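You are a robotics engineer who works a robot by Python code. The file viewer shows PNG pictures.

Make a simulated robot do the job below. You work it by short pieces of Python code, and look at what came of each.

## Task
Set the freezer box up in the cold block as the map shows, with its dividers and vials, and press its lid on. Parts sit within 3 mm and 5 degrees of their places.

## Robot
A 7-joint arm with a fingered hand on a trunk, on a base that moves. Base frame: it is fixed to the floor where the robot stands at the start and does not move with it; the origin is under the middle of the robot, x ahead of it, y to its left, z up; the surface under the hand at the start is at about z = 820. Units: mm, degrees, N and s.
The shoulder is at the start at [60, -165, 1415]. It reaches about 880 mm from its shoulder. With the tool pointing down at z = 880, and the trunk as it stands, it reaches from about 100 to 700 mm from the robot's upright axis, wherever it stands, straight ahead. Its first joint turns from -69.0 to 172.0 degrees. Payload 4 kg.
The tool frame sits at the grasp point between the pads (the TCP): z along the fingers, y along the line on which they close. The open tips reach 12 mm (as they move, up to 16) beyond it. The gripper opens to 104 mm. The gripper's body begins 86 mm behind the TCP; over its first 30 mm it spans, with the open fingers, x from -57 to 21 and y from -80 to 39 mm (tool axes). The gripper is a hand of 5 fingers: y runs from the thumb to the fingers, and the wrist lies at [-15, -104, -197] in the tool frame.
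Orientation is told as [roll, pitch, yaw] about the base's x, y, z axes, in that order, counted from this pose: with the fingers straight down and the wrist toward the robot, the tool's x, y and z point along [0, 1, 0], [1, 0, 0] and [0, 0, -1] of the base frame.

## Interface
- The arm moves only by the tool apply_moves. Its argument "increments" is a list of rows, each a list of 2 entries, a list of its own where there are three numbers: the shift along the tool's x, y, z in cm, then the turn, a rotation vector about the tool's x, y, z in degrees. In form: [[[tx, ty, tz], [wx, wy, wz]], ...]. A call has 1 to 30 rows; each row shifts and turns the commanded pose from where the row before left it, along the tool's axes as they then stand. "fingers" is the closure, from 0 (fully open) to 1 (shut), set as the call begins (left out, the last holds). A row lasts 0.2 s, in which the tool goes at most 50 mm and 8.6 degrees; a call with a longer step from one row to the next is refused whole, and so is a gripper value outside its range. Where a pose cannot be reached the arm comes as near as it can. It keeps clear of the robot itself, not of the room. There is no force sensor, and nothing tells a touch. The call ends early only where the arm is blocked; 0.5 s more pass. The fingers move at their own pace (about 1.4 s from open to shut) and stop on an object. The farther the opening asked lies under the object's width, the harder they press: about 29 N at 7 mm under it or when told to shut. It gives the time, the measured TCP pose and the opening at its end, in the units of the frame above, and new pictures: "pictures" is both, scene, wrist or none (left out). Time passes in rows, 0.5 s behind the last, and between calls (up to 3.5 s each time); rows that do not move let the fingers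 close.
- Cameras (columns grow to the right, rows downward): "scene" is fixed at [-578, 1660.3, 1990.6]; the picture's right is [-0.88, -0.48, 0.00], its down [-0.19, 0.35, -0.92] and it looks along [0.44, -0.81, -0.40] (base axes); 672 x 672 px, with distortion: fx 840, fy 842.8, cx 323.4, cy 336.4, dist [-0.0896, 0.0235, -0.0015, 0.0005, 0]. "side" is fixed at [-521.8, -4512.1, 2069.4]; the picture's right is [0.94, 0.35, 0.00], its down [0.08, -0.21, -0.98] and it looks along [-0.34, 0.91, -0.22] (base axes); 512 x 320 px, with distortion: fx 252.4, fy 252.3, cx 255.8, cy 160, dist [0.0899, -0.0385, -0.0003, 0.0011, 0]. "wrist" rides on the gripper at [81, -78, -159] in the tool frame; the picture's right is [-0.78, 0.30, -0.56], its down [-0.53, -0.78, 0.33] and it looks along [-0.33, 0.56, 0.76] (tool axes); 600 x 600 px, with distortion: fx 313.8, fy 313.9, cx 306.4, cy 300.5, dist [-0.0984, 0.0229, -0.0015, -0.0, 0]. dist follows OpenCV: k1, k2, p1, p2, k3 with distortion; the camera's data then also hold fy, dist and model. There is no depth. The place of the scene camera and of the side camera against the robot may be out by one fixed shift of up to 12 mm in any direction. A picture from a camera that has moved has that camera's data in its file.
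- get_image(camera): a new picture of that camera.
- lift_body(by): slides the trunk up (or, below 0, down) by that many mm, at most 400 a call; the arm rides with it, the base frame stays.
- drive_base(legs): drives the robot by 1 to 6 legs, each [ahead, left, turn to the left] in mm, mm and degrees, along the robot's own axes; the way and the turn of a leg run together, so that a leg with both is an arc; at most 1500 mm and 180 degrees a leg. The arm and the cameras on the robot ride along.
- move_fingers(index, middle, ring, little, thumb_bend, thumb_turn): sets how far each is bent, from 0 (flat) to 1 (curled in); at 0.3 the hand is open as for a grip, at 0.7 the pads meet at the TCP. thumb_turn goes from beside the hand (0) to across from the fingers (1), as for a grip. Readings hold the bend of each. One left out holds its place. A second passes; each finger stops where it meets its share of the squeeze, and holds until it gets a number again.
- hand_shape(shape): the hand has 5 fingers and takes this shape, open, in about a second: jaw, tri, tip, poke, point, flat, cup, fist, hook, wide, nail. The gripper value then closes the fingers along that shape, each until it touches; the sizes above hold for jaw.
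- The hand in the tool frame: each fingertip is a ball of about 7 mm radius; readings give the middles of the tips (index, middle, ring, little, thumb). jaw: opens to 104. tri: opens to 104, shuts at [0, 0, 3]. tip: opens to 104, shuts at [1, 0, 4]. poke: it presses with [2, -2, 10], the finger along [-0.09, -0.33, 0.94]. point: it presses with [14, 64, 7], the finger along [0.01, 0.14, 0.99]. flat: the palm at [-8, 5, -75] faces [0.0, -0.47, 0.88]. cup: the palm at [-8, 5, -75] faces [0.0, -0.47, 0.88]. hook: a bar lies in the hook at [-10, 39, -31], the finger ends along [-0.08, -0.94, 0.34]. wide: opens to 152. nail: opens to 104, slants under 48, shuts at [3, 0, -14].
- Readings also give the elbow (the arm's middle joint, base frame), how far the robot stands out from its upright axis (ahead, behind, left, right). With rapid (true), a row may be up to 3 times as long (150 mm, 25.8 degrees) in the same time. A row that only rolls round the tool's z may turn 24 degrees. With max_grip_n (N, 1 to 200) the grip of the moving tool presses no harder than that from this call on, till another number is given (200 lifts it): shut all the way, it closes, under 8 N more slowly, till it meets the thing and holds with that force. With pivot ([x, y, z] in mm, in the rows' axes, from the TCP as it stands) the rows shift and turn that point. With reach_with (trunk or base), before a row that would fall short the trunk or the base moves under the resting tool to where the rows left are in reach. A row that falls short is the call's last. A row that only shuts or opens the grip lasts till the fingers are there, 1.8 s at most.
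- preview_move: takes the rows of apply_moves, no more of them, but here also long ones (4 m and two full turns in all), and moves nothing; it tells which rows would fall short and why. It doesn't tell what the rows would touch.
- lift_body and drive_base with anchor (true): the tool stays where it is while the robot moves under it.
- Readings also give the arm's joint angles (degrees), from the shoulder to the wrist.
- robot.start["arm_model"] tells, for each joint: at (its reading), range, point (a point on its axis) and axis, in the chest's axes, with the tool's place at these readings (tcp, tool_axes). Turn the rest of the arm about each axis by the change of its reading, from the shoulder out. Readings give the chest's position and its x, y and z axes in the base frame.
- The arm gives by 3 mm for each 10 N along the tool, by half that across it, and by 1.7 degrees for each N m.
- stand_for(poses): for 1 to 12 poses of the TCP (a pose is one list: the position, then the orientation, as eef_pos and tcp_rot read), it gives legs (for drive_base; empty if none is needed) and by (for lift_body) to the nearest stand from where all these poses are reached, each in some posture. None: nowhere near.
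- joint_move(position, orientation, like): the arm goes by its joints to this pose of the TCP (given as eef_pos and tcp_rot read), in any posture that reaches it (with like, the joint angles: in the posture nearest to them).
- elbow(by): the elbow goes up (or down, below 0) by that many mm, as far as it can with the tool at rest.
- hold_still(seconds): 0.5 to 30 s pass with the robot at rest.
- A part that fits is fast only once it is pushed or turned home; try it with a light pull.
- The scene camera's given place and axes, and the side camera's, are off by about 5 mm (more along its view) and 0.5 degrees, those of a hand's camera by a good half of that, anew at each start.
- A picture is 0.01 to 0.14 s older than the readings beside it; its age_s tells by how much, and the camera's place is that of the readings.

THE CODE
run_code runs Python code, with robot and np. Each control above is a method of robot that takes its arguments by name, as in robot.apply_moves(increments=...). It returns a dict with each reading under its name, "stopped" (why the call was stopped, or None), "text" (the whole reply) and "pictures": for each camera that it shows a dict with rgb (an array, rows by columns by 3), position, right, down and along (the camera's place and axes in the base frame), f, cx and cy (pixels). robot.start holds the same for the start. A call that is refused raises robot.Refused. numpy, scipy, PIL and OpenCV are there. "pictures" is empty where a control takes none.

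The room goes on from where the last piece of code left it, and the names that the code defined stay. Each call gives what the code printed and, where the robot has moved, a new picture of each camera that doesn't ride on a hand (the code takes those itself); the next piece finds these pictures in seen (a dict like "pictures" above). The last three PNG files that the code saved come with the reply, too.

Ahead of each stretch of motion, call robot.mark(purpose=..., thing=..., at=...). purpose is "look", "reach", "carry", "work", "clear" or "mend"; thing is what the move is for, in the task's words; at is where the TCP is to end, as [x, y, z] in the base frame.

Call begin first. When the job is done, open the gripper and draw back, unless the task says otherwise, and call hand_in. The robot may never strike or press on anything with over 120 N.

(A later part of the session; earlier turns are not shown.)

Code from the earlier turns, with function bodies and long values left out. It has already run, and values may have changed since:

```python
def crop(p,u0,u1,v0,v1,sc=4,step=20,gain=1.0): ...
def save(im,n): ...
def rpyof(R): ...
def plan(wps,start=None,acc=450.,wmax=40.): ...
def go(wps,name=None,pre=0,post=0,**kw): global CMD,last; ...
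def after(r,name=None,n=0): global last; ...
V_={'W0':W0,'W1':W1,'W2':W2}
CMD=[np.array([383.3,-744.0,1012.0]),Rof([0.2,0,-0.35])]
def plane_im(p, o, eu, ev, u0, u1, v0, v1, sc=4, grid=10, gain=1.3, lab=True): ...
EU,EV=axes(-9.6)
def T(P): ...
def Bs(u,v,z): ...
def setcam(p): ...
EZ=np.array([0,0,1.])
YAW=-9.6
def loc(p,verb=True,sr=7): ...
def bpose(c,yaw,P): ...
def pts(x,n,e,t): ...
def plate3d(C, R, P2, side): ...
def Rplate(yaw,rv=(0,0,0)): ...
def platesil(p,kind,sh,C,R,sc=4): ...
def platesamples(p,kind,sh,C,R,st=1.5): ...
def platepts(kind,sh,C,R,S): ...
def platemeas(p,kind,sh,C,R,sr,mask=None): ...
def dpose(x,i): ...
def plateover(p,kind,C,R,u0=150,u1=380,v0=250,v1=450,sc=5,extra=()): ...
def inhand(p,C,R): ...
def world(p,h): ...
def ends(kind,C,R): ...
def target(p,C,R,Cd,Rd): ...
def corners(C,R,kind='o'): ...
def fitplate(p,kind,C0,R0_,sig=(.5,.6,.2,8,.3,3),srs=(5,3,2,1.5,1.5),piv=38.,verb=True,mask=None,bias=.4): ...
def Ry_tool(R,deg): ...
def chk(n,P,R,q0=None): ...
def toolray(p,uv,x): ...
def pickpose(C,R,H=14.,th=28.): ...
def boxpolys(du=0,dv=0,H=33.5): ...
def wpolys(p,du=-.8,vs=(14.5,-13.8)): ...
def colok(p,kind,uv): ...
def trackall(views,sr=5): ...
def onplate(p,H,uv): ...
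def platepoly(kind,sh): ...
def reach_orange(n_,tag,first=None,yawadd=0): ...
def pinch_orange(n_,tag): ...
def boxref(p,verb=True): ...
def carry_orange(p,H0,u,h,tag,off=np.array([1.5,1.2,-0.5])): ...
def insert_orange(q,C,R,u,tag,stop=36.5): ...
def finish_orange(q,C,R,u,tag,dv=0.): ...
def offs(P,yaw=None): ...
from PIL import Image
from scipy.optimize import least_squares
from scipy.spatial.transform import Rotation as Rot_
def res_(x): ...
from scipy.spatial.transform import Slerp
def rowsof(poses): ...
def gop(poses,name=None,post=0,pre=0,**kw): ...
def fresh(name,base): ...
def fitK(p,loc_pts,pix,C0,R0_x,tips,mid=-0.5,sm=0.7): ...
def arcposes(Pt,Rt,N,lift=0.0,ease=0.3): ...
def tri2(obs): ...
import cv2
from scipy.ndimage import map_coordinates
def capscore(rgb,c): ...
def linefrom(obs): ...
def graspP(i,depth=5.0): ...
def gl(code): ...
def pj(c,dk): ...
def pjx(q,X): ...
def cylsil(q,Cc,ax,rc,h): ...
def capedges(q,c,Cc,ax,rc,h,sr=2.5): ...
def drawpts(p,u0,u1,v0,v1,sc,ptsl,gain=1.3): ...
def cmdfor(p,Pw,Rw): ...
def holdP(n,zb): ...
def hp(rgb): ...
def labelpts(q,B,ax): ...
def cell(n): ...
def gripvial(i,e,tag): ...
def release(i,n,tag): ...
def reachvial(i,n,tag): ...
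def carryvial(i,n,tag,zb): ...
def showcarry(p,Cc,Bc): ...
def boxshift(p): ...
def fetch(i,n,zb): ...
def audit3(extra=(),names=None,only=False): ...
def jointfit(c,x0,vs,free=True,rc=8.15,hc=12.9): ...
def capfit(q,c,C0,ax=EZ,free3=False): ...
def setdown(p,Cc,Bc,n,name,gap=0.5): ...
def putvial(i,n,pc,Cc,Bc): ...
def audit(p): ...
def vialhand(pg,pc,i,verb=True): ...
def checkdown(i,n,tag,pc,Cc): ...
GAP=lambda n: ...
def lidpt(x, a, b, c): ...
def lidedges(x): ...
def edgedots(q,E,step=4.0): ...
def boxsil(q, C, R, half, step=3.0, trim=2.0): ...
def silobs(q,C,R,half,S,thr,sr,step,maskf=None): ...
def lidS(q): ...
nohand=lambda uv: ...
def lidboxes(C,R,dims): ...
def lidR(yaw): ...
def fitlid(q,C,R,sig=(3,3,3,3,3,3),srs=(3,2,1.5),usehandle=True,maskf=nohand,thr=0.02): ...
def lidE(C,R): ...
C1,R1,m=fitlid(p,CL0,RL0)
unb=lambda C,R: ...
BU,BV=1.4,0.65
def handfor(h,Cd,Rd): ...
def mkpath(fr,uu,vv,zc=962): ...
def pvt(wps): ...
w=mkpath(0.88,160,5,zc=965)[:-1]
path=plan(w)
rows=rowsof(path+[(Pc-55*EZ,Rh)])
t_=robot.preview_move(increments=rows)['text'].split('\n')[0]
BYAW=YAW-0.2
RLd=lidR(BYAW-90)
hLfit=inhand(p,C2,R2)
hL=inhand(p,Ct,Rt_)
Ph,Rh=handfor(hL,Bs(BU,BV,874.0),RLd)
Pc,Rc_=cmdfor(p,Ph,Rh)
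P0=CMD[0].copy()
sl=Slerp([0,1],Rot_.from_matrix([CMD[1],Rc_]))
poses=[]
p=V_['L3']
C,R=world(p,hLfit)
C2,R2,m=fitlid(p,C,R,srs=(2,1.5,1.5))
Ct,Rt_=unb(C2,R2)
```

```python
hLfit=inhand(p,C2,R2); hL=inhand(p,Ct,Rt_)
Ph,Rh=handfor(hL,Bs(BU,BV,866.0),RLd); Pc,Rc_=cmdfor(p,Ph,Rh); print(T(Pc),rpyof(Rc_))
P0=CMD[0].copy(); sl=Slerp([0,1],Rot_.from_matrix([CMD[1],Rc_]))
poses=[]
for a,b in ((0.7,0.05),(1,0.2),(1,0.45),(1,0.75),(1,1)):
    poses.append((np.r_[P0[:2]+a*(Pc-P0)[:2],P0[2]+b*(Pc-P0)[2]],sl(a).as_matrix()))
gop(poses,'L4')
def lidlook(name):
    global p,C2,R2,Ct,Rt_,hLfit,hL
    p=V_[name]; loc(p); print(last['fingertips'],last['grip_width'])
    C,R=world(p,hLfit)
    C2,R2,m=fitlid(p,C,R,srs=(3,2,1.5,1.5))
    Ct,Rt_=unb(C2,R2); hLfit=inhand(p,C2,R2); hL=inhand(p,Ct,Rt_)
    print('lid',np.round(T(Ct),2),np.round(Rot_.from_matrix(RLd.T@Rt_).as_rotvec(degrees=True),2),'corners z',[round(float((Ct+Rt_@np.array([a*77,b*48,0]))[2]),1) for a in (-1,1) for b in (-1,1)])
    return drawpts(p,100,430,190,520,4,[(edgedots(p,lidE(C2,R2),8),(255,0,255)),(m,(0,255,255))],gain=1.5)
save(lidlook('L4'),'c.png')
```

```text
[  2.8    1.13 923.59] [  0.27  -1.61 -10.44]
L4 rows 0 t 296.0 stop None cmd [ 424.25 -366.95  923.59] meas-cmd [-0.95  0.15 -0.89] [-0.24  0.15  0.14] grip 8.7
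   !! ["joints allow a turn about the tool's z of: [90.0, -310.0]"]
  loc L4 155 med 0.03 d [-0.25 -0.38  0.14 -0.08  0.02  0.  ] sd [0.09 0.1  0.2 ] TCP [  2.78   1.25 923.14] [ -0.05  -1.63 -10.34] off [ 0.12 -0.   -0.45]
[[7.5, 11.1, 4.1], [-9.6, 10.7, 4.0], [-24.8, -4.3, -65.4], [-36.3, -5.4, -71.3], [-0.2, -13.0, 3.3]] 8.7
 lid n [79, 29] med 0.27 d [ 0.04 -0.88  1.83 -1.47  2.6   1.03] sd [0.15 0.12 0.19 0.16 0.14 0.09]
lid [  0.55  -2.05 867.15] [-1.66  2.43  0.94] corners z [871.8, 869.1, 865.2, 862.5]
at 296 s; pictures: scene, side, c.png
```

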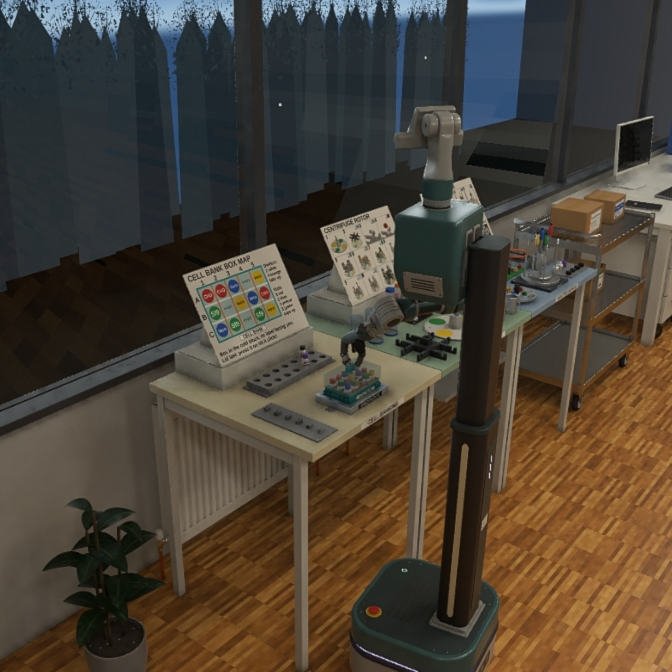

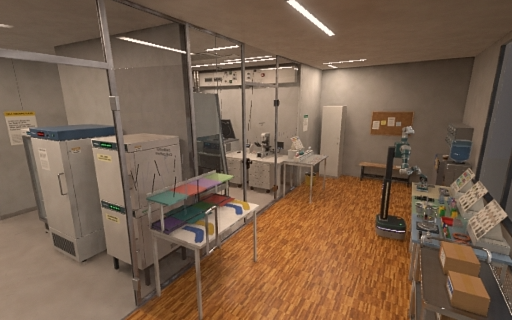

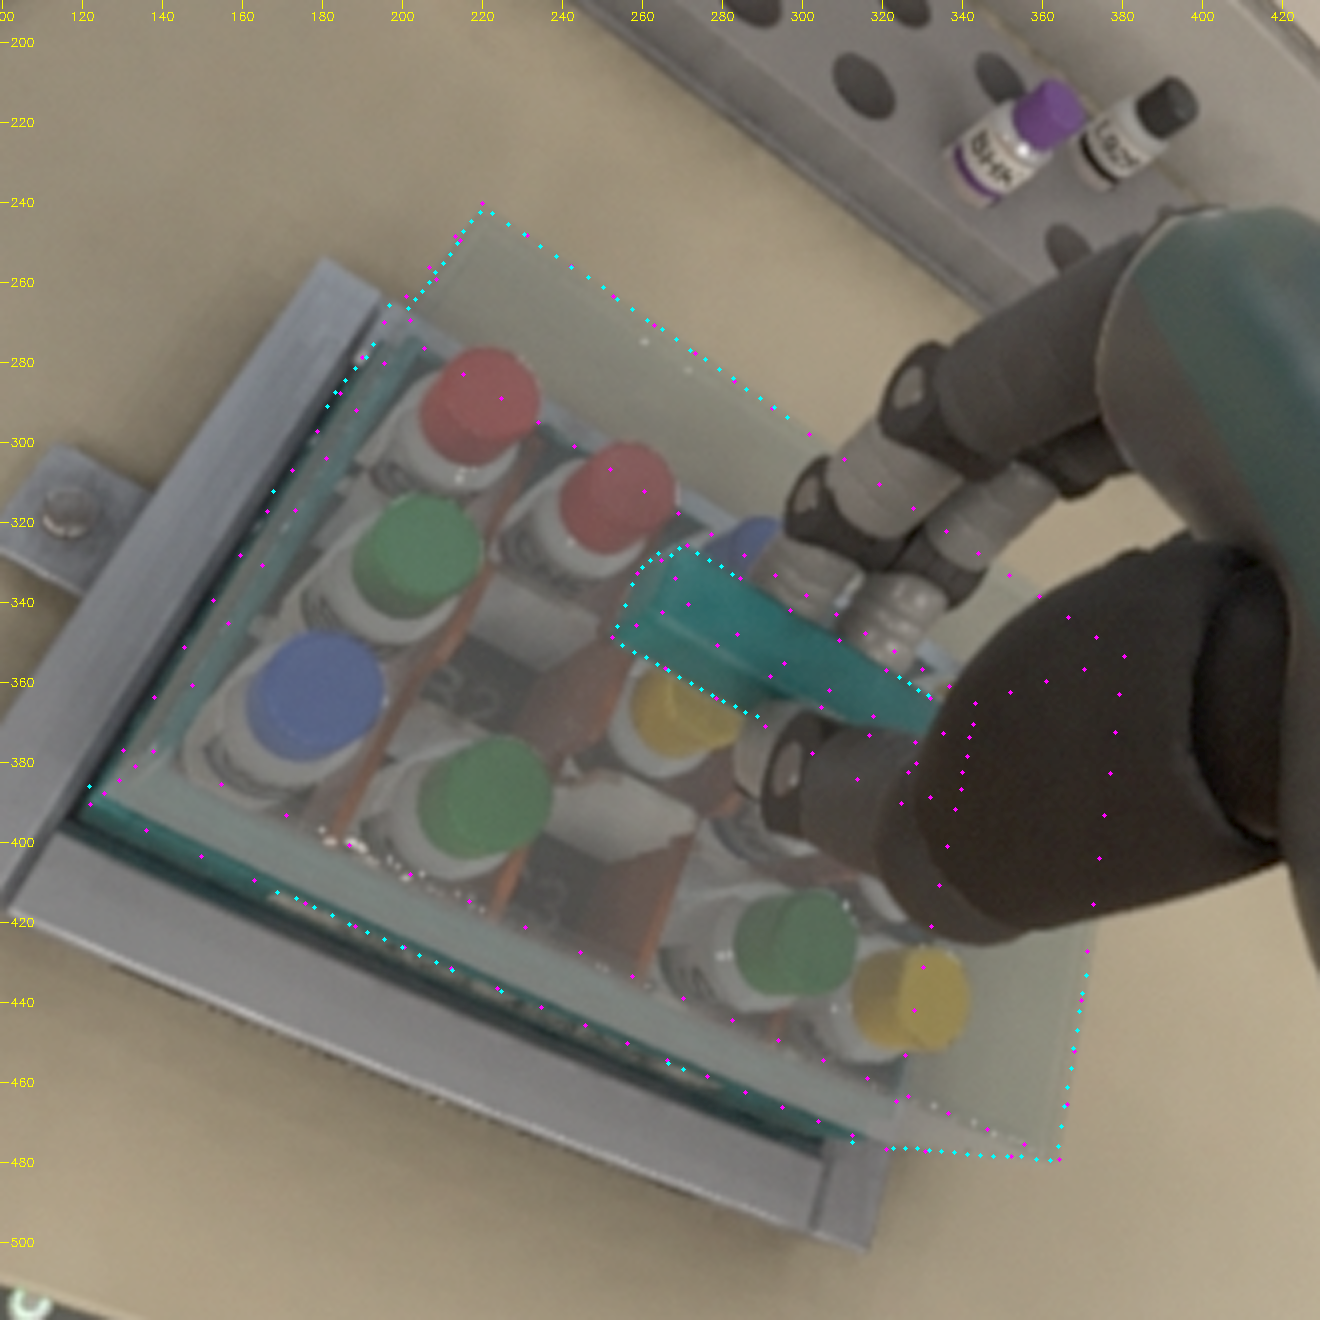

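```python
C3_,R3_,_=fitlid(V_['L3'],*world(V_['L3'],inhand(V_['L1'],C1,R1)),srs=(4,3,2,1.5))
hL3=inhand(V_['L3'],C3_,R3_)
def tablemask(q):
    M=np.zeros((600,600),np.uint8)
    pts=pjx(q,np.array([Bs(a*92+0.5,b*63.5+0.5,z) for a in (-1,1) for b in (-1,1) for z in (820,846)]))
    cv2.fillConvexPoly(M,cv2.convexHull(pts.astype(np.int32)),1); M=cv2.dilate(M,np.ones((5,5),np.uint8))
    return lambda uv: nohand(uv) and (M[int(uv[1]),int(uv[0])]==0 or (245<uv[0]<340 and 315<uv[1]<375))
def lidlook(name,h=None,C=None,R=None,doloc=True):
    global p,C2,R2,Ct,Rt_,hLfit,hL
    p=V_[name]
    if doloc: loc(p)
    print(last['fingertips'],last['grip_width'])
    if C is None: C,R=world(p,hLfit if h is None else h)
    C2,R2,m=fitlid(p,C,R,srs=(3,2,1.5,1.5),maskf=tablemask(p))
    Ct,Rt_=unb(C2,R2); hLfit=inhand(p,C2,R2); hL=inhand(p,Ct,Rt_)
    print('lid',np.round(T(Ct),2),np.round(Rot_.from_matrix(RLd.T@Rt_).as_rotvec(degrees=True),2),'corners z',[round(float((Ct+Rt_@np.array([a*77,b*48,0]))[2]),1) for a in (-1,1) for b in (-1,1)])
    return drawpts(p,100,430,190,520,4,[(edgedots(p,lidE(C2,R2),8),(255,0,255)),(m,(0,255,255))],gain=1.5)
save(lidlook('L4',hL3,doloc=False),'c.png')
```

```text
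lid n [63, 30] med 0.19 d [-0.79 -0.41 -0.48  1.29 -1.35  0.48] sd [0.31 0.12 0.15 0.19 0.34 0.15]
[[7.5, 11.1, 4.1], [-9.6, 10.7, 4.0], [-24.8, -4.3, -65.4], [-36.3, -5.4, -71.3], [-0.2, -13.0, 3.3]] 8.7
 lid n [53, 28] med 0.21 d [ 1.2  -0.4   0.65 -0.85  2.35  0.71] sd [0.19 0.12 0.17 0.19 0.25 0.12]
lid [  1.83  -0.64 865.82] [-0.72  1.14  0.28] corners z [868.0, 866.8, 864.9, 863.7]
at 296 s; pictures: c.png
```

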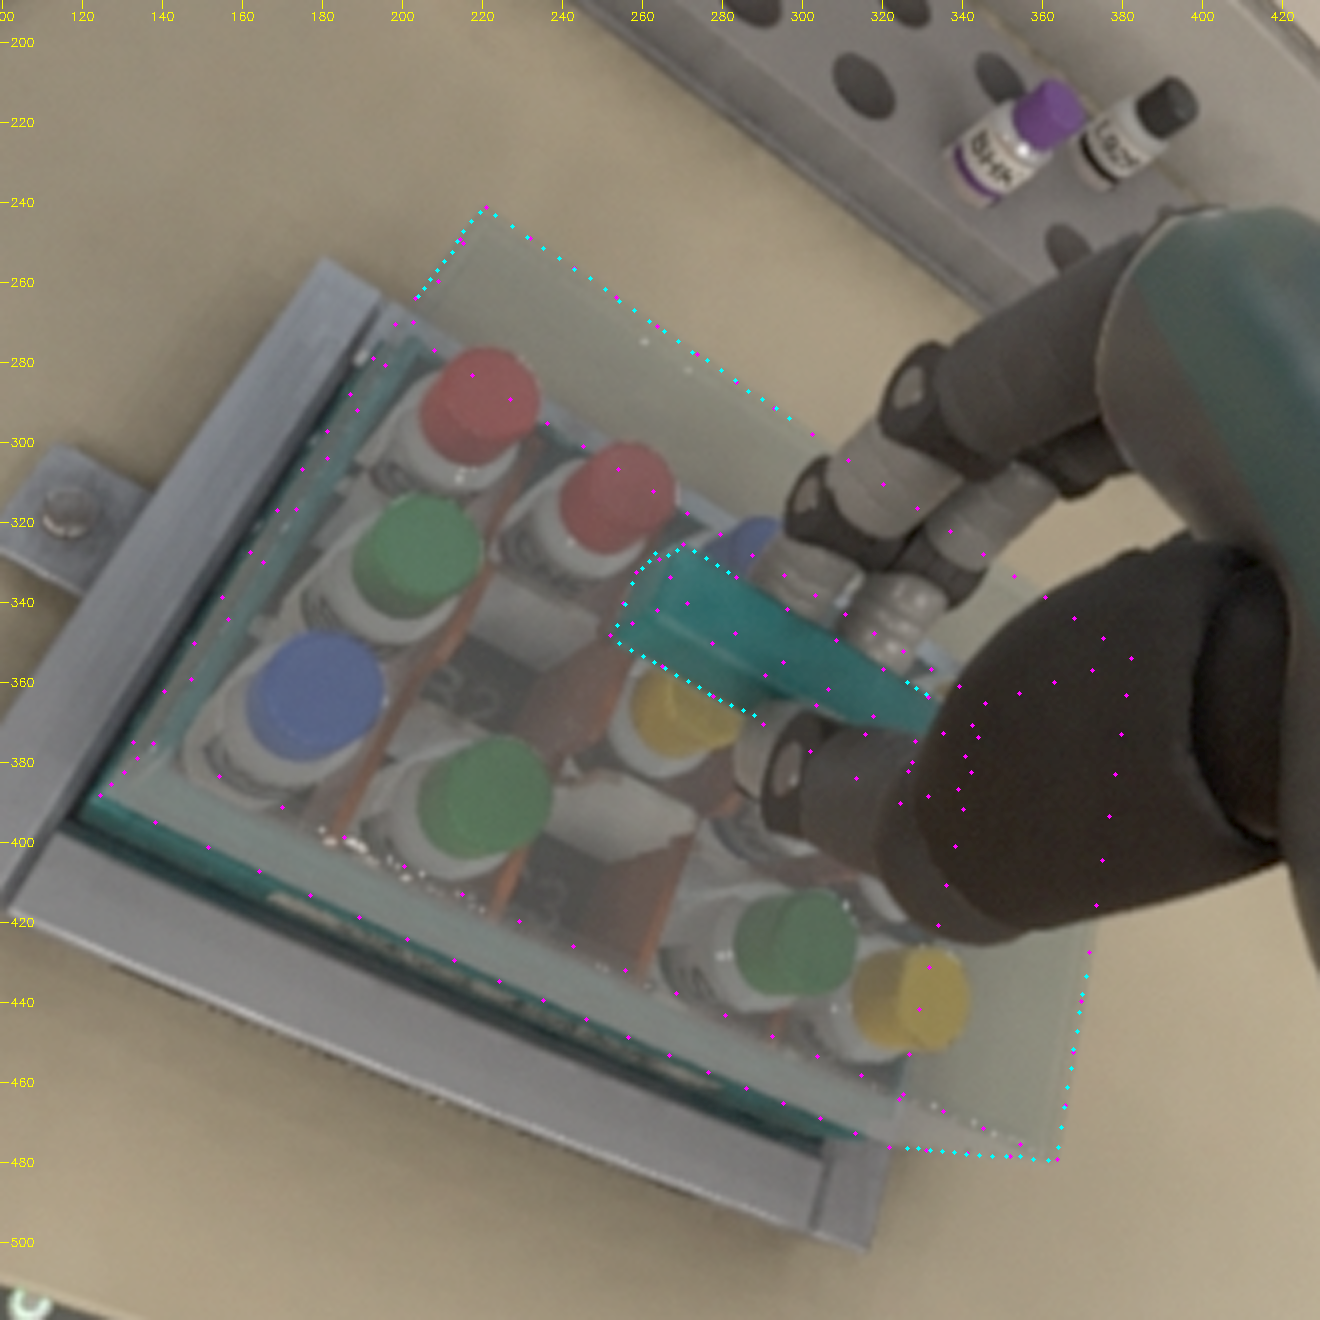

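```python
hLfit=inhand(V_['L3'],*fitlid(V_['L3'],*world(V_['L3'],hL3),srs=(2,1.5),maskf=tablemask(V_['L3']))[:2])
P0=CMD[0].copy(); Rq=CMD[1].copy(); d=-0.6*EU+0.6*EV
robot.mark(purpose='work',thing='lid (press on)',at=[float(x) for x in P0+d-9*EZ])
gop([(P0+d-EZ*z,Rq) for z in (2.5,6,9,11.5,13.5,15)],'L5')
save(lidlook('L5'),'c.png')
print(last['text'])
```

```text
lid n [58, 30] med 0.17 d [ 0.07 -0.    0.02 -0.07  0.11  0.05] sd [0.3  0.12 0.16 0.19 0.35 0.15]
L5 rows 0 t 297.4 stop None cmd [ 424.94 -366.46  908.59] meas-cmd [-1.74  0.36  6.71] [-0.16 -0.47  0.14] grip 9.1
   !! ["joints allow a turn about the tool's z of: [90.0, -310.0]"]
  loc L5 148 med 0.04 d [ 0.74  0.61 -0.51  0.    0.14  0.01] sd [0.11 0.12 0.24] TCP [  1.48   1.77 914.6 ] [  0.22  -1.97 -10.33] off [0.16 0.7  6.01]
[[7.5, 11.1, 4.1], [-9.6, 10.7, 4.0], [-24.8, -4.3, -65.4], [-36.3, -5.4, -71.3], [-0.9, -13.2, 3.1]] 9.1
 lid n [49, 29] med 0.23 d [ 1.41 -0.75  1.37 -0.59  1.48  0.72] sd [0.14 0.13 0.23 0.22 0.23 0.12]
lid [  1.21   0.05 858.01] [-0.18  0.65  0.37] corners z [859.0, 858.7, 857.3, 857.0]
time_s: 297.4
eef_pos: [423.2, -366.1, 915.3]
tcp_rot: [0.2, -2.1, -10.3]
grip_width: 9.1
shape: tri
bend: [0.68, 0.67, 1.0, 1.0, 0.66, 1.0]
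fingertips: [[7.5, 11.1, 4.1], [-9.6, 10.7, 4.0], [-24.8, -4.3, -65.4], [-36.3, -5.4, -71.3], [-0.9, -13.2, 3.1]]
joint angles: [-5.5, 40.0, -51.0, 126.6, -17.9, -77.5, 73.6]
elbow: [145.0, -629.3, 1126.2]
joints allow a turn about the tool's z of: [90.0, -310.0]
trunk travel left (down, up): [-890.0, 20.0]
robot x, y, heading: [95.6, -256.5, -0.4]
stands out: [375.0, 240.0, 240.0, 452.0]
chest position: [97.5, -260.7, 1395.0]
chest axes: [[1.0, -0.0061, 0.0007], [0.0061, 1.0, 0.0024], [-0.0007, -0.0024, 1.0]]
at 297 s; pictures: scene, side, c.png
```

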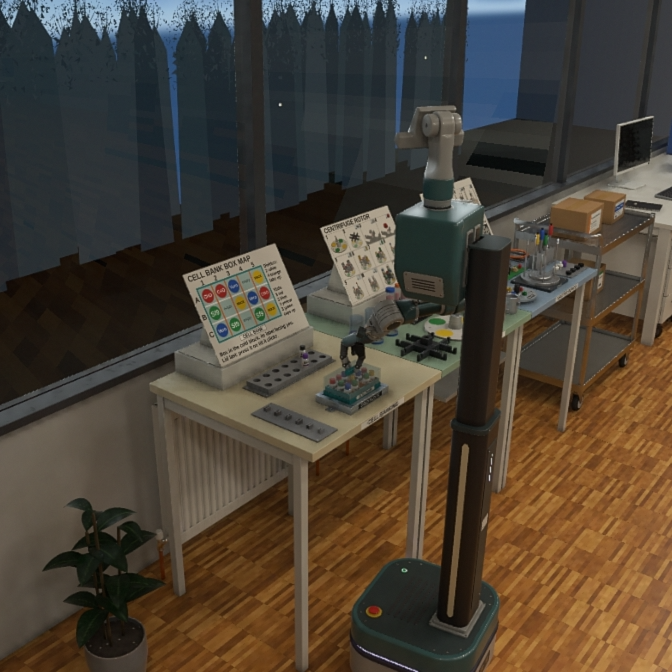

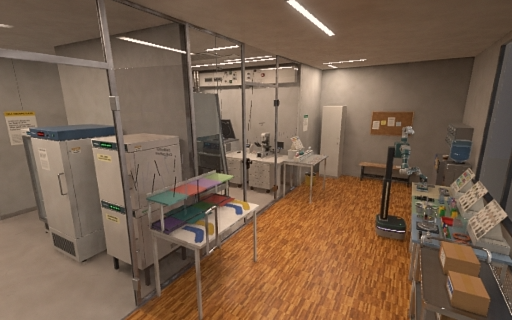

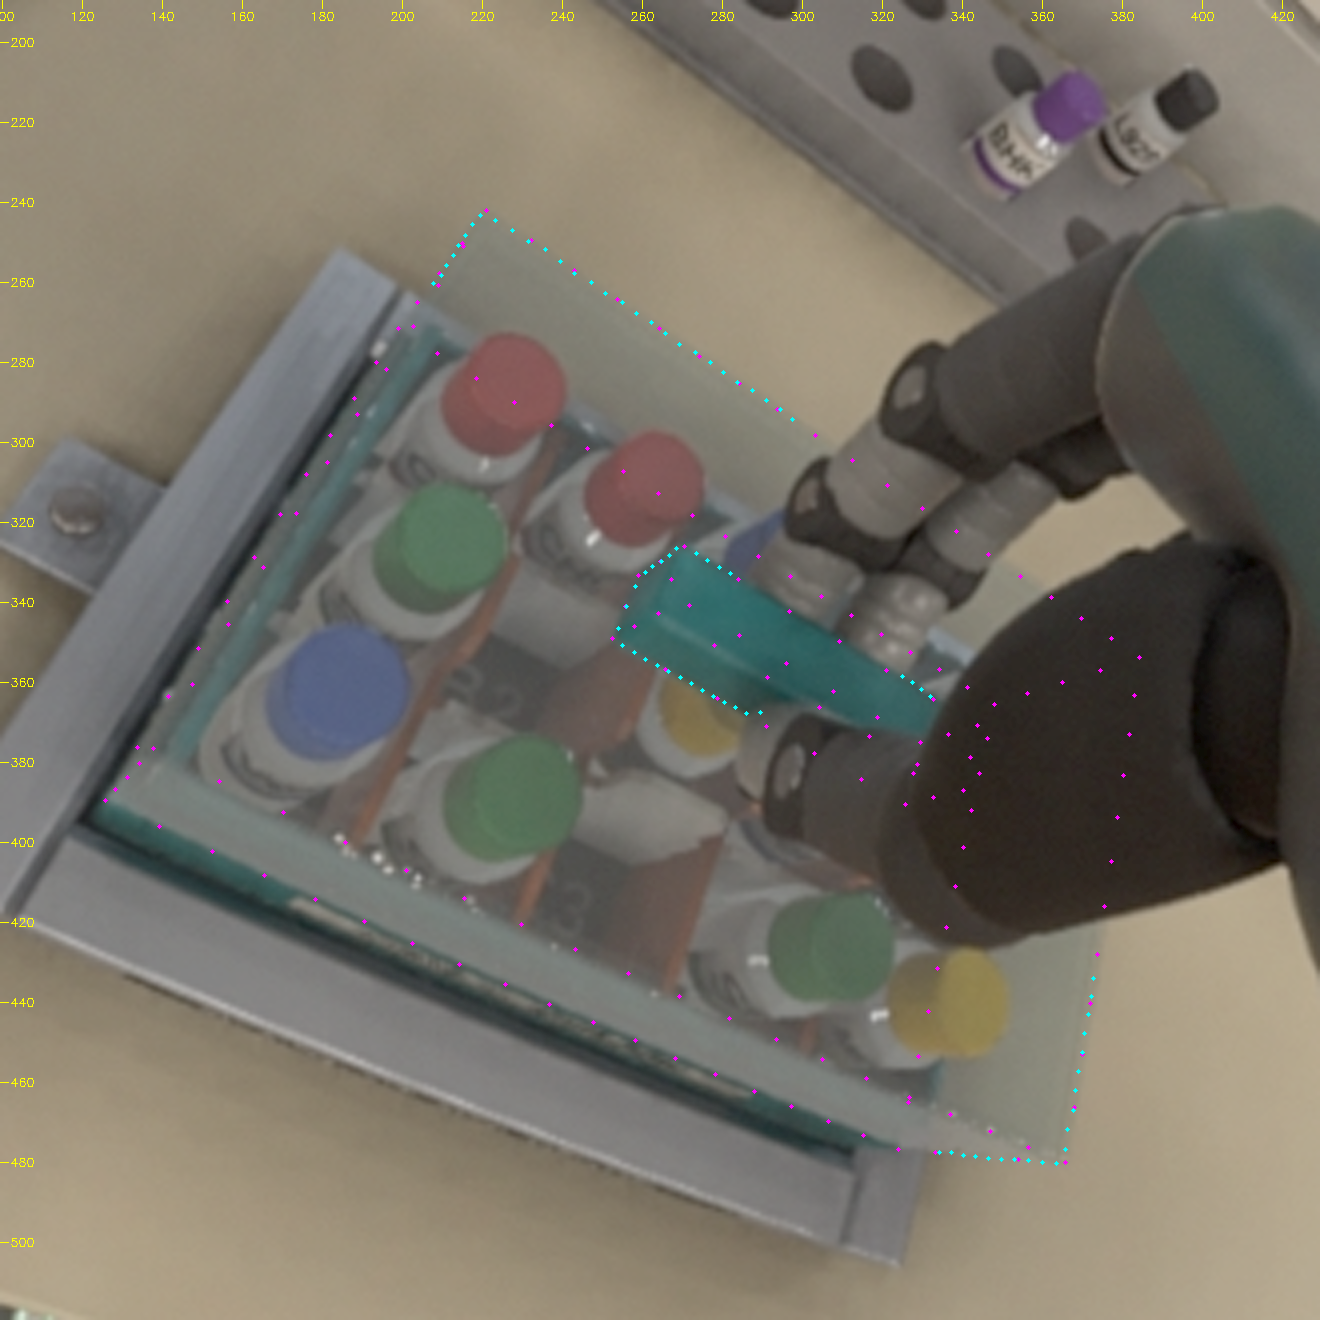

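```python
ims=[]
for k in ('L0','Ki','Kg'):
    du=77.0+(BU if k=='L0' else 0.8)
    ims.append(plane_im(V_[k],Bs(du,BV,0),EV,EZ,-55,55,835,885,8,5,2.0))
save(np.vstack(ims),'a.png')
ims=[]
for k in ('G5','A5c','L5'):
    ims.append(plane_im(V_[k],Bs(BU,BV-48.4,0),EU,EZ,-85,85,835,885,8,5,2.0))
save(np.vstack(ims),'b.png')
```

```text
at 297 s; pictures: a.png, b.png
```

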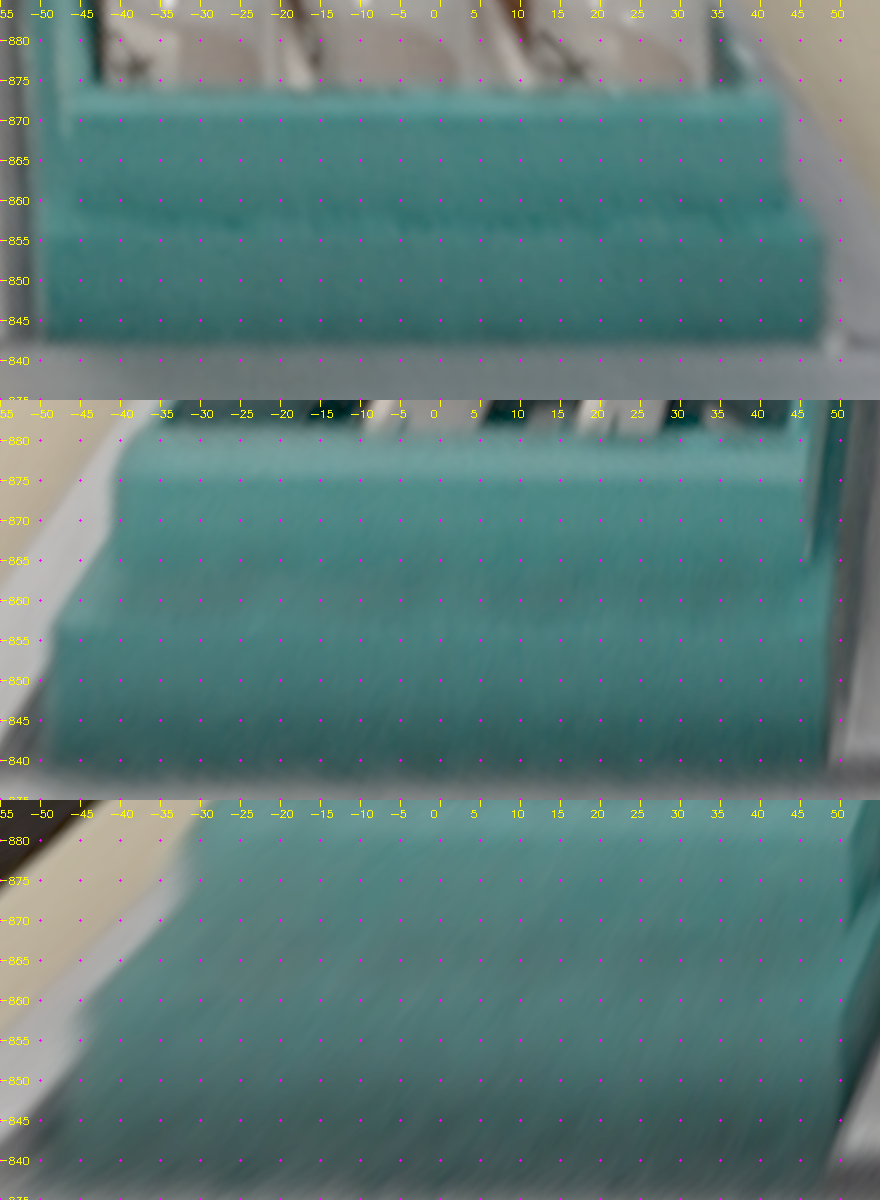

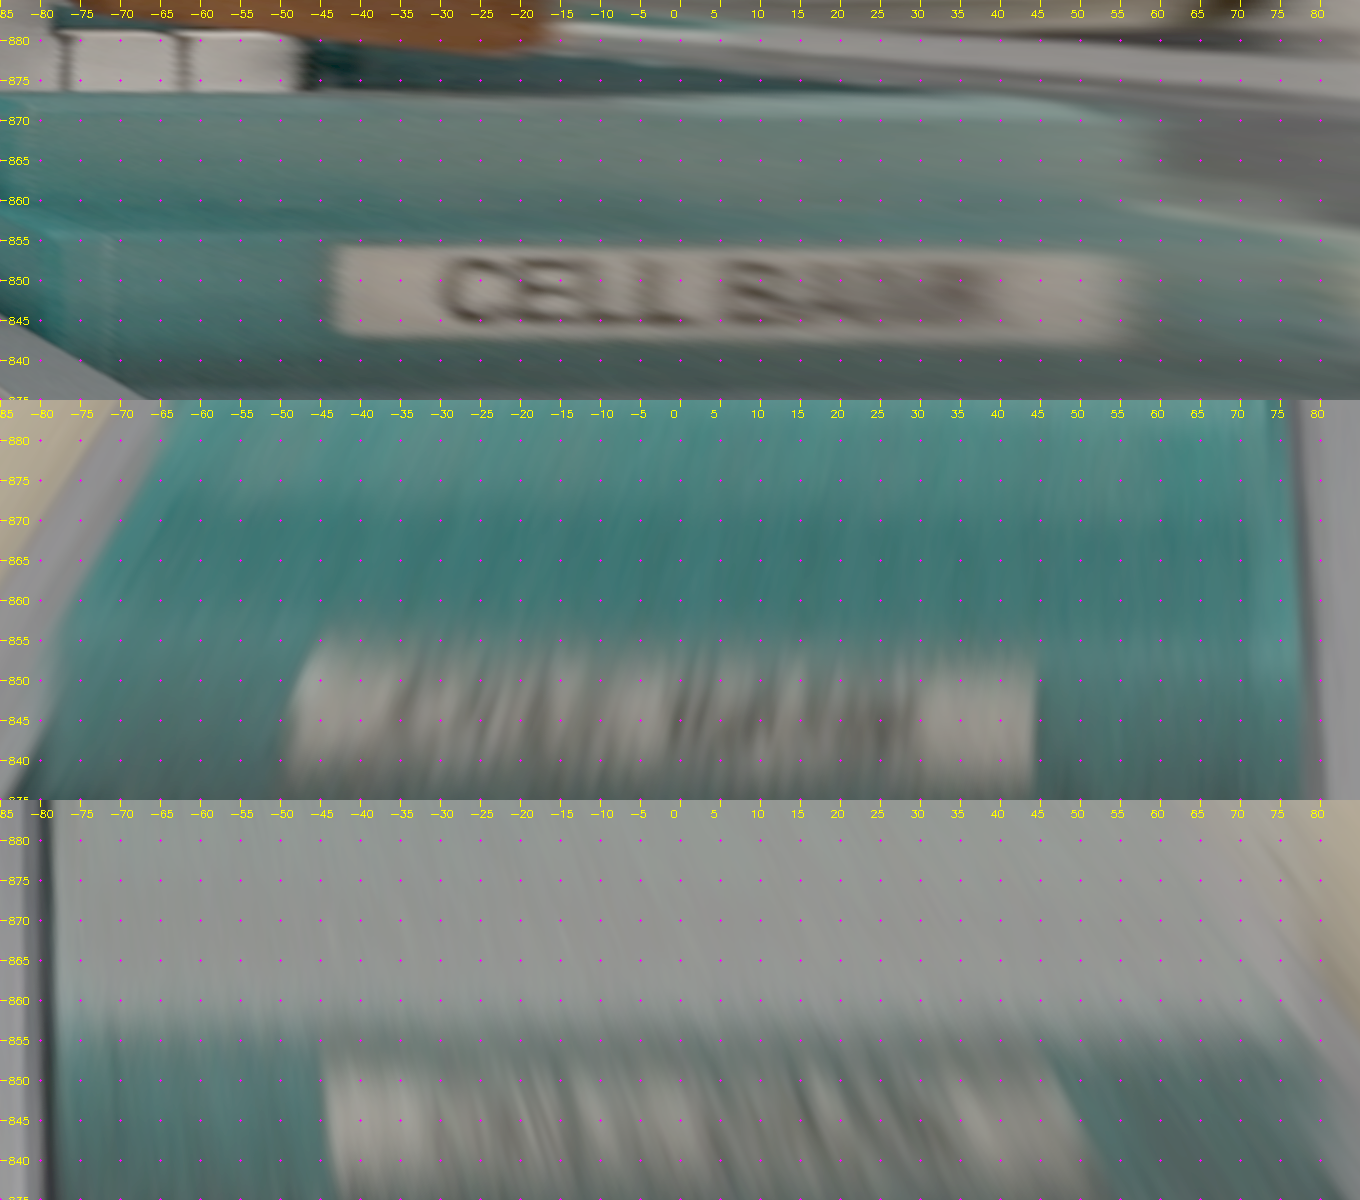

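```python
P0=CMD[0].copy()
gop([(P0-EZ*z,Rq) for z in (2,4,6)],'L6')
save(lidlook('L6'),'c.png')
print(last['eef_pos'],last['tcp_rot'],last['stopped'])
```

```text
L6 rows 0 t 298.2 stop None cmd [ 424.94 -366.46  902.59] meas-cmd [-0.14  1.06  9.81] [-0.02 -0.29  0.05] grip 9.7
   !! ["joints allow a turn about the tool's z of: [90.0, -310.0]"]
  loc L6 148 med 0.03 d [-0.17  0.29  0.26  0.06  0.02  0.03] sd [0.11 0.12 0.24] TCP [  1.11   1.52 913.26] [  0.34  -1.97 -10.34] off [-0.03  1.11 10.67]
[[8.0, 9.8, 4.7], [-9.6, 10.7, 4.0], [-24.8, -4.3, -65.4], [-36.3, -5.4, -71.3], [-0.9, -13.2, 3.1]] 9.7
 lid n [49, 28] med 0.22 d [ 0.45 -0.07  0.13 -0.22  0.09  0.06] sd [0.13 0.13 0.22 0.21 0.22 0.12]
lid [  1.09  -0.47 856.8 ] [-0.4   0.86  0.43] corners z [858.3, 857.6, 856.0, 855.3]
[424.8, -365.4, 912.4] [0.3, -1.9, -10.4] None
at 298 s; pictures: scene, side, c.png
```

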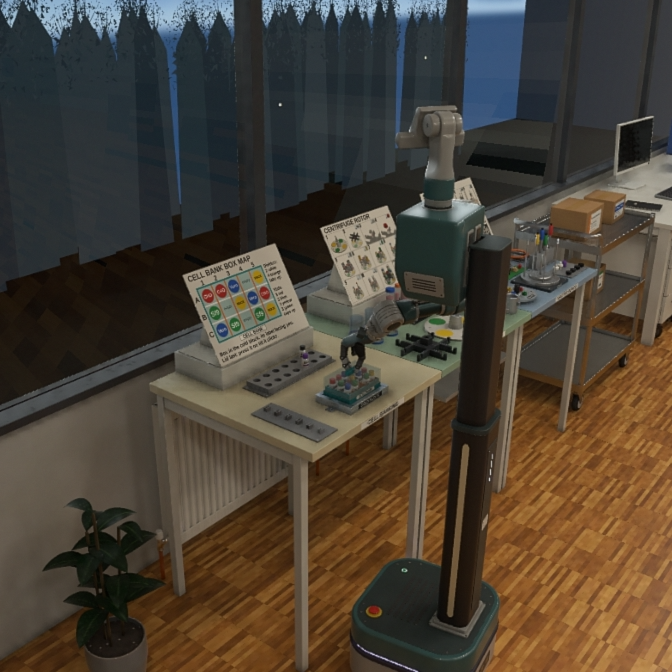

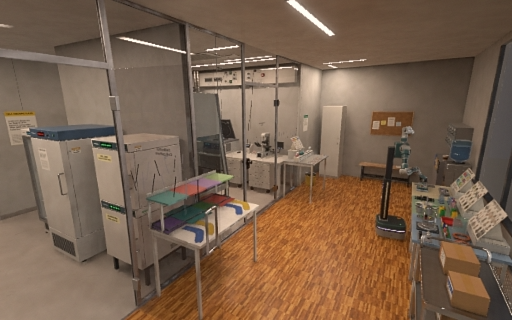

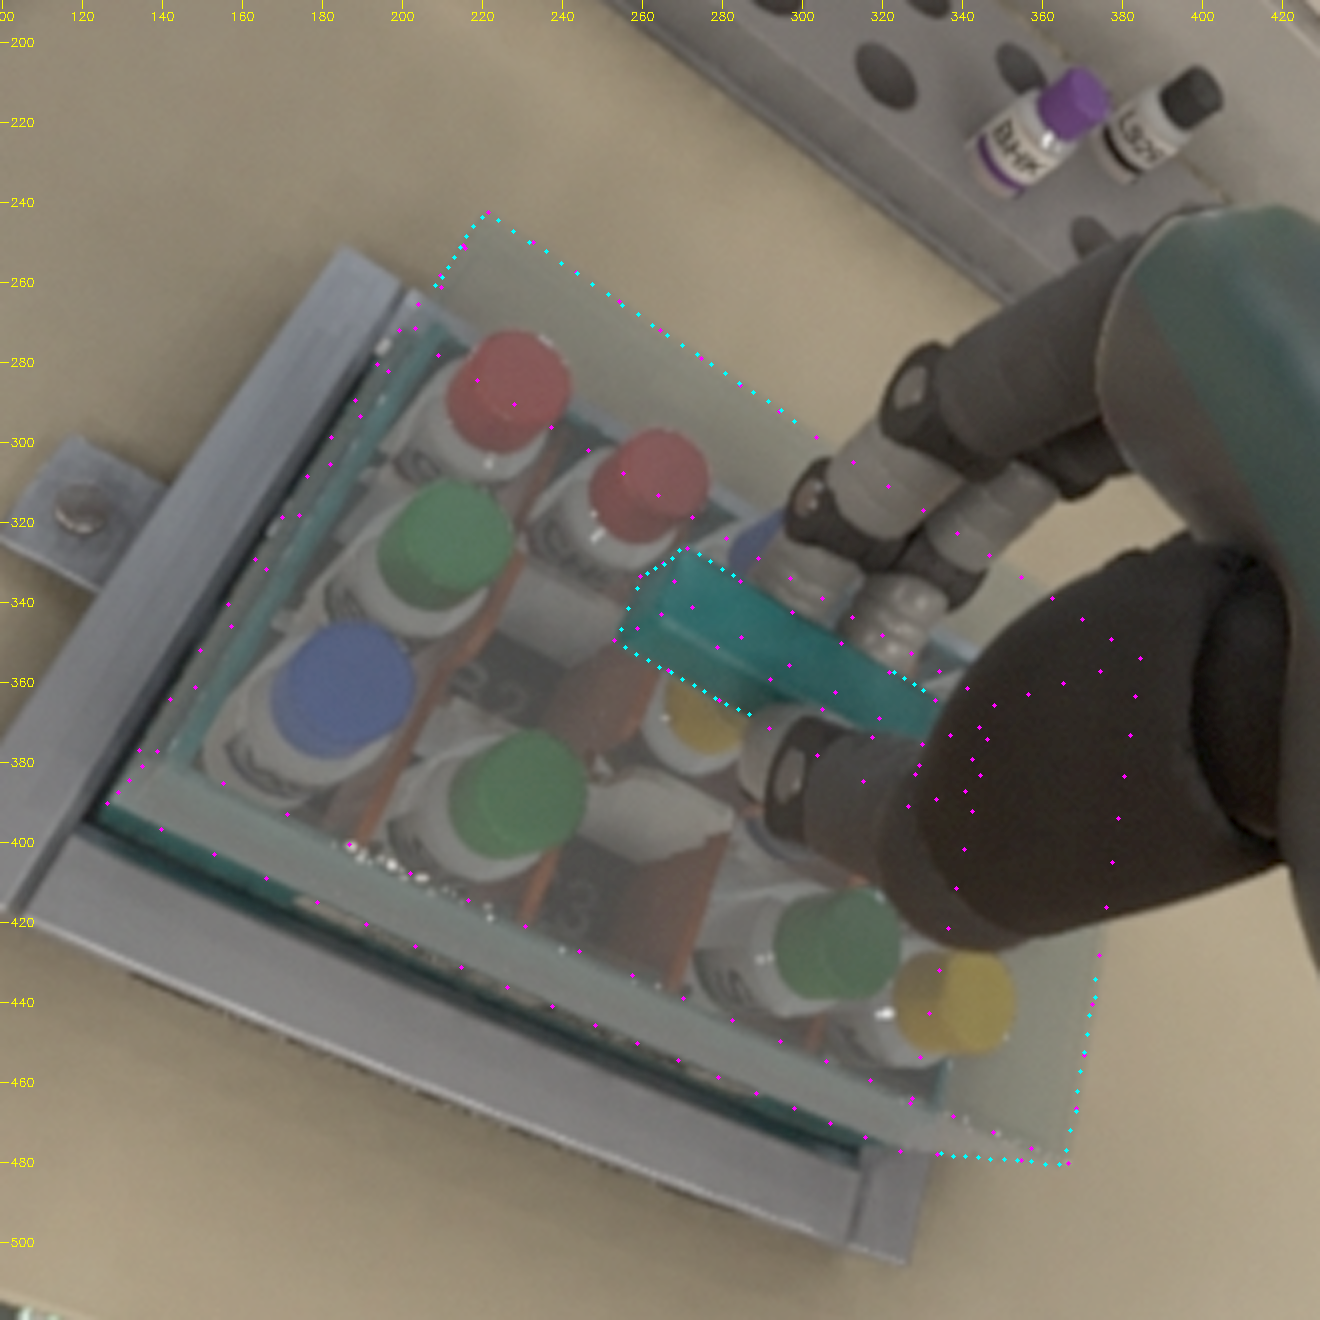

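```python
P0=CMD[0].copy()
robot.mark(purpose='work',thing='lid (light pull to check)',at=[float(x) for x in P0+14.3*EZ])
gop([(P0+EZ*z,Rq) for z in (4,8,11,12.8,14.3)],'L7')
save(lidlook('L7'),'c.png')
print(last['eef_pos'],last['tcp_rot'],last['stopped'])
def capshift(ka,kb,names=('A1','A2','B1','C1','C2','C4','C5')):
    a,b=V_[ka],V_[kb]; Ha,Hb=[cv2.GaussianBlur(q['rgb'].astype(np.float32),(0,0),0.8) for q in (a,b)]
    for n in names:
        X=Bs(*cell(n),888); u=pjx(a,X)[0]
        g=np.mgrid[-20:21,-20:21].reshape(2,-1).T.astype(float); g=g[np.linalg.norm(g,axis=1)<19]
        sm=lambda H,uv:np.stack([map_coordinates(H[...,k],[uv[:,1],uv[:,0]],order=1) for k in range(3)],1)
        ch=lambda A:A/(A.sum(1,keepdims=True)+1)
        A=ch(sm(Ha,u+g)); s=least_squares(lambda d:(ch(sm(Hb,u+g+d))-A).ravel()*100,[0.,0.],loss='soft_l1',diff_step=None,x_scale=1,method='trf',jac='3-point')
        Xh=b['P']+b['R']@(a['R'].T@(X-a['P']))
        print(n,'moved in picture',np.round(s.x,2),'| if box stayed',np.round(pjx(b,X)[0]-u,2))
capshift('L6','L7')
```

```text
L7 rows 0 t 299.6 stop None cmd [ 424.94 -366.46  916.89] meas-cmd [1.06 1.26 0.61] [-0.28 -0.04  0.14] grip 9.1
   !! ["joints allow a turn about the tool's z of: [90.0, -310.0]"]
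  loc L7 150 med 0.04 d [-0.77 -0.15  0.06  0.02  0.07  0.01] sd [0.1  0.11 0.16] TCP [  1.12   2.53 916.97] [  0.03  -1.67 -10.38] off [0.97 0.93 0.08]
[[8.0, 9.8, 4.7], [-9.6, 10.7, 4.0], [-24.8, -4.3, -65.4], [-36.3, -5.4, -71.3], [-0.3, -13.1, 2.9]] 9.1
 lid n [50, 28] med 0.21 d [-0.53 -0.   -0.9  -0.66  0.12 -0.05] sd [0.13 0.13 0.22 0.2  0.21 0.11]
lid [  0.75  -0.37 859.64] [-1.36  0.68  0.33] corners z [861.7, 859.4, 859.9, 857.6]
[426.0, -365.2, 917.5] [0.0, -1.7, -10.3] None
A1 moved in picture [-1.5   0.43] | if box stayed [-2.59  2.76]
A2 moved in picture [-1.73  0.41] | if box stayed [-2.9   2.49]
B1 moved in picture [-1.32  0.18] | if box stayed [-2.63  2.71]
C1 moved in picture [-1.29  0.02] | if box stayed [-2.58  2.49]
C2 moved in picture [-1.14  0.02] | if box stayed [-3.08  2.11]
C4 moved in picture [-1.42  0.15] | if box stayed [-3.9   1.46]
C5 moved in picture [-1.31  0.23] | if box stayed [-4.21  1.2 ]
at 300 s; pictures: scene, side, c.png
```

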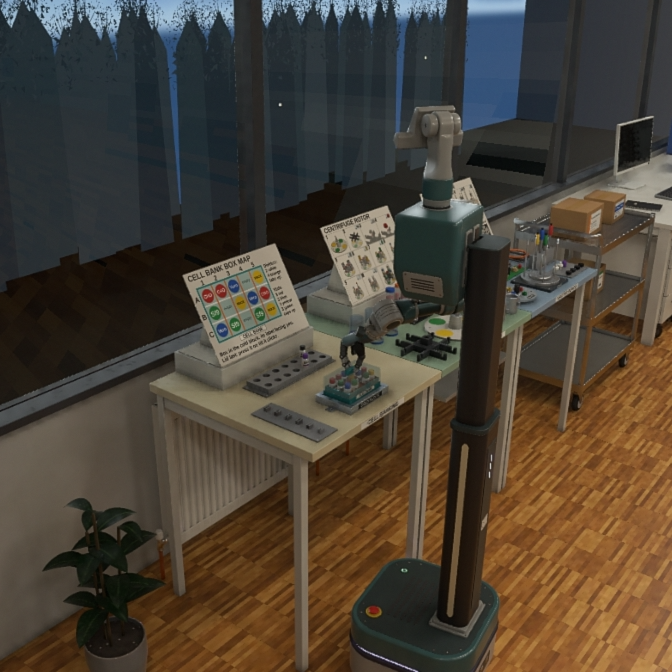

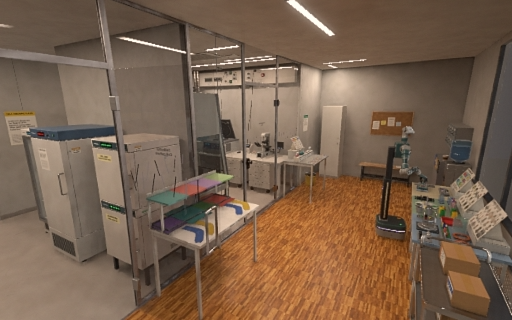

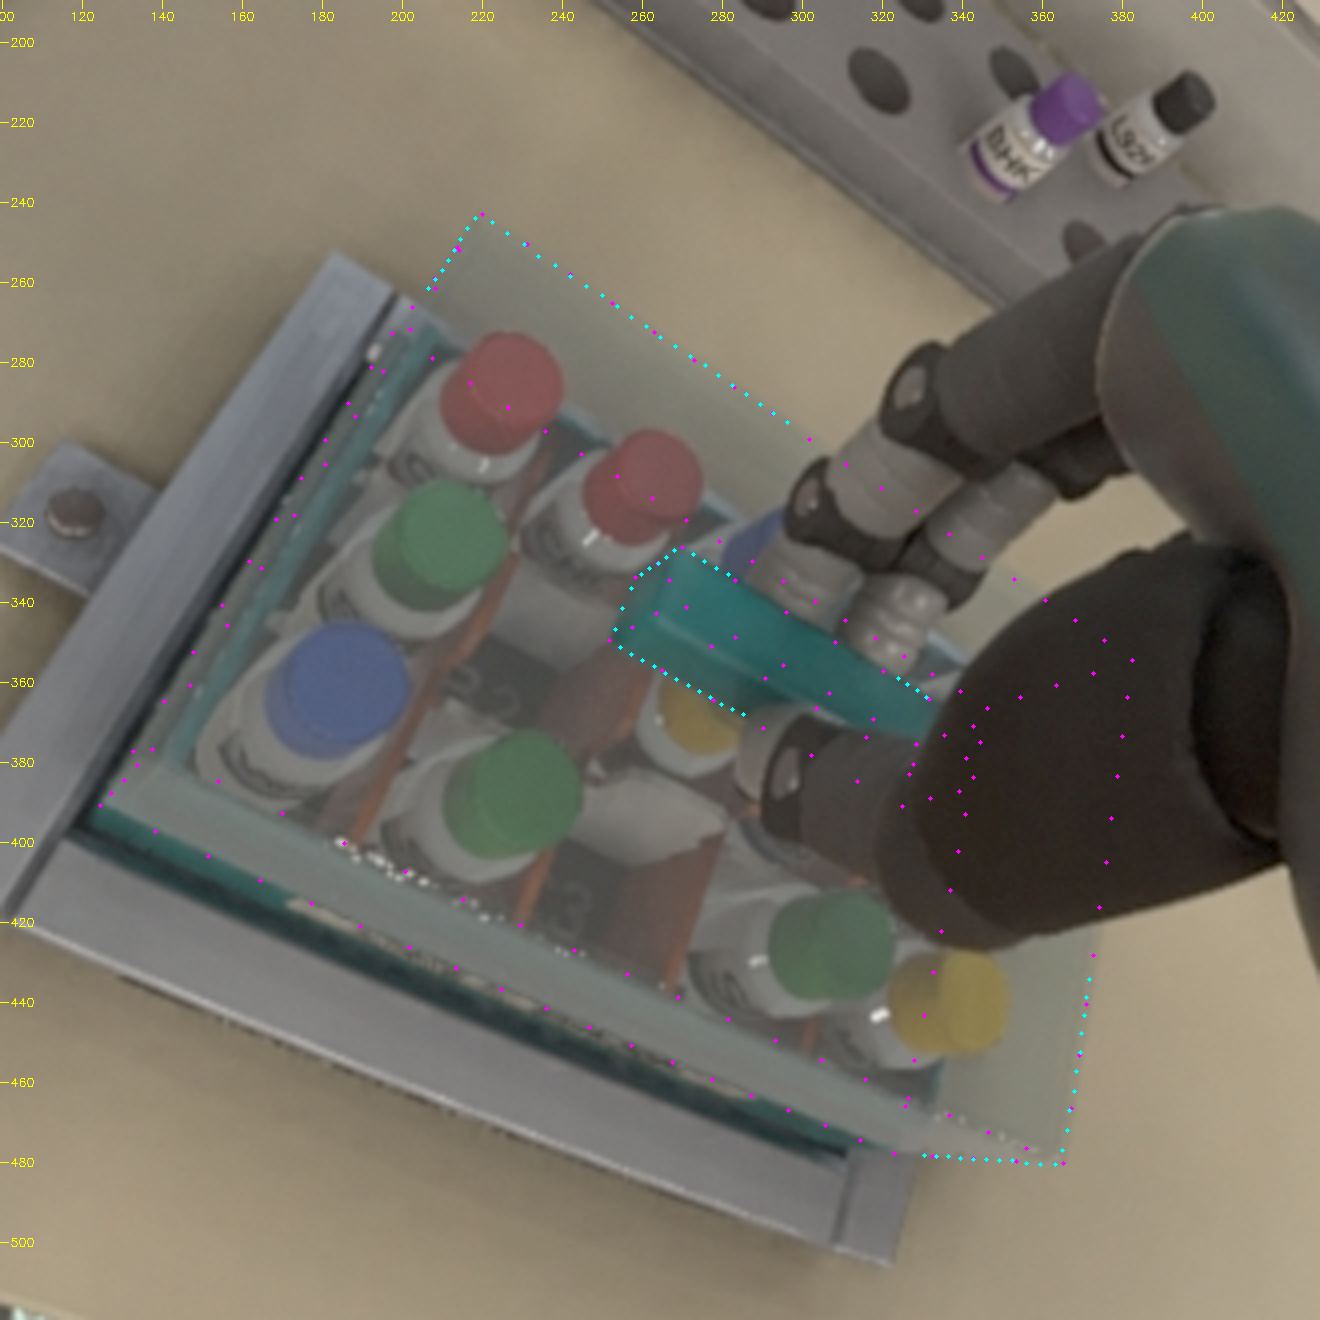

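```python
P0=CMD[0].copy()
robot.mark(purpose='work',thing='lid (set the closed box back down)',at=[float(x) for x in P0-3.5*EZ])
gop([(P0-EZ*z,Rq) for z in (1.5,3,4.3,5.5)],'L8')
save(lidlook('L8'),'c.png')
capshift('L6','L8')
```

```text
L8 rows 0 t 300.7 stop None cmd [ 424.94 -366.46  911.39] meas-cmd [-0.94 -0.14  2.71] [-0.22 -0.26  0.14] grip 9.1
   !! ["joints allow a turn about the tool's z of: [90.0, -310.0]"]
  loc L8 150 med 0.04 d [ 0.38  0.11  0.04 -0.01  0.02  0.03] sd [0.09 0.1  0.19] TCP [  1.81   1.59 914.33] [  0.09  -1.77 -10.33] off [-0.08  0.41  2.94]
[[8.0, 9.8, 4.7], [-9.6, 10.0, 3.9], [-24.8, -4.3, -65.4], [-36.3, -5.4, -71.3], [-0.3, -13.1, 2.9]] 9.1
 lid n [49, 29] med 0.23 d [ 0.02 -0.15  0.31  0.95 -0.13 -0.07] sd [0.13 0.13 0.22 0.23 0.22 0.11]
lid [  1.52  -0.5  857.29] [-0.3   0.61  0.3 ] corners z [858.4, 857.9, 856.7, 856.2]
A1 moved in picture [-0.96 -0.31] | if box stayed [-1.45 -0.25]
A2 moved in picture [-1.12 -0.03] | if box stayed [-1.53 -0.22]
B1 moved in picture [-1.05 -0.2 ] | if box stayed [-1.58 -0.28]
C1 moved in picture [-1.14 -0.21] | if box stayed [-1.7  -0.37]
C2 moved in picture [-1.13 -0.01] | if box stayed [-1.82 -0.37]
C4 moved in picture [-1.17 -0.01] | if box stayed [-2.06 -0.39]
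C5 moved in picture [-1.27  0.15] | if box stayed [-2.17 -0.4 ]
at 301 s; pictures: scene, side, c.png
```

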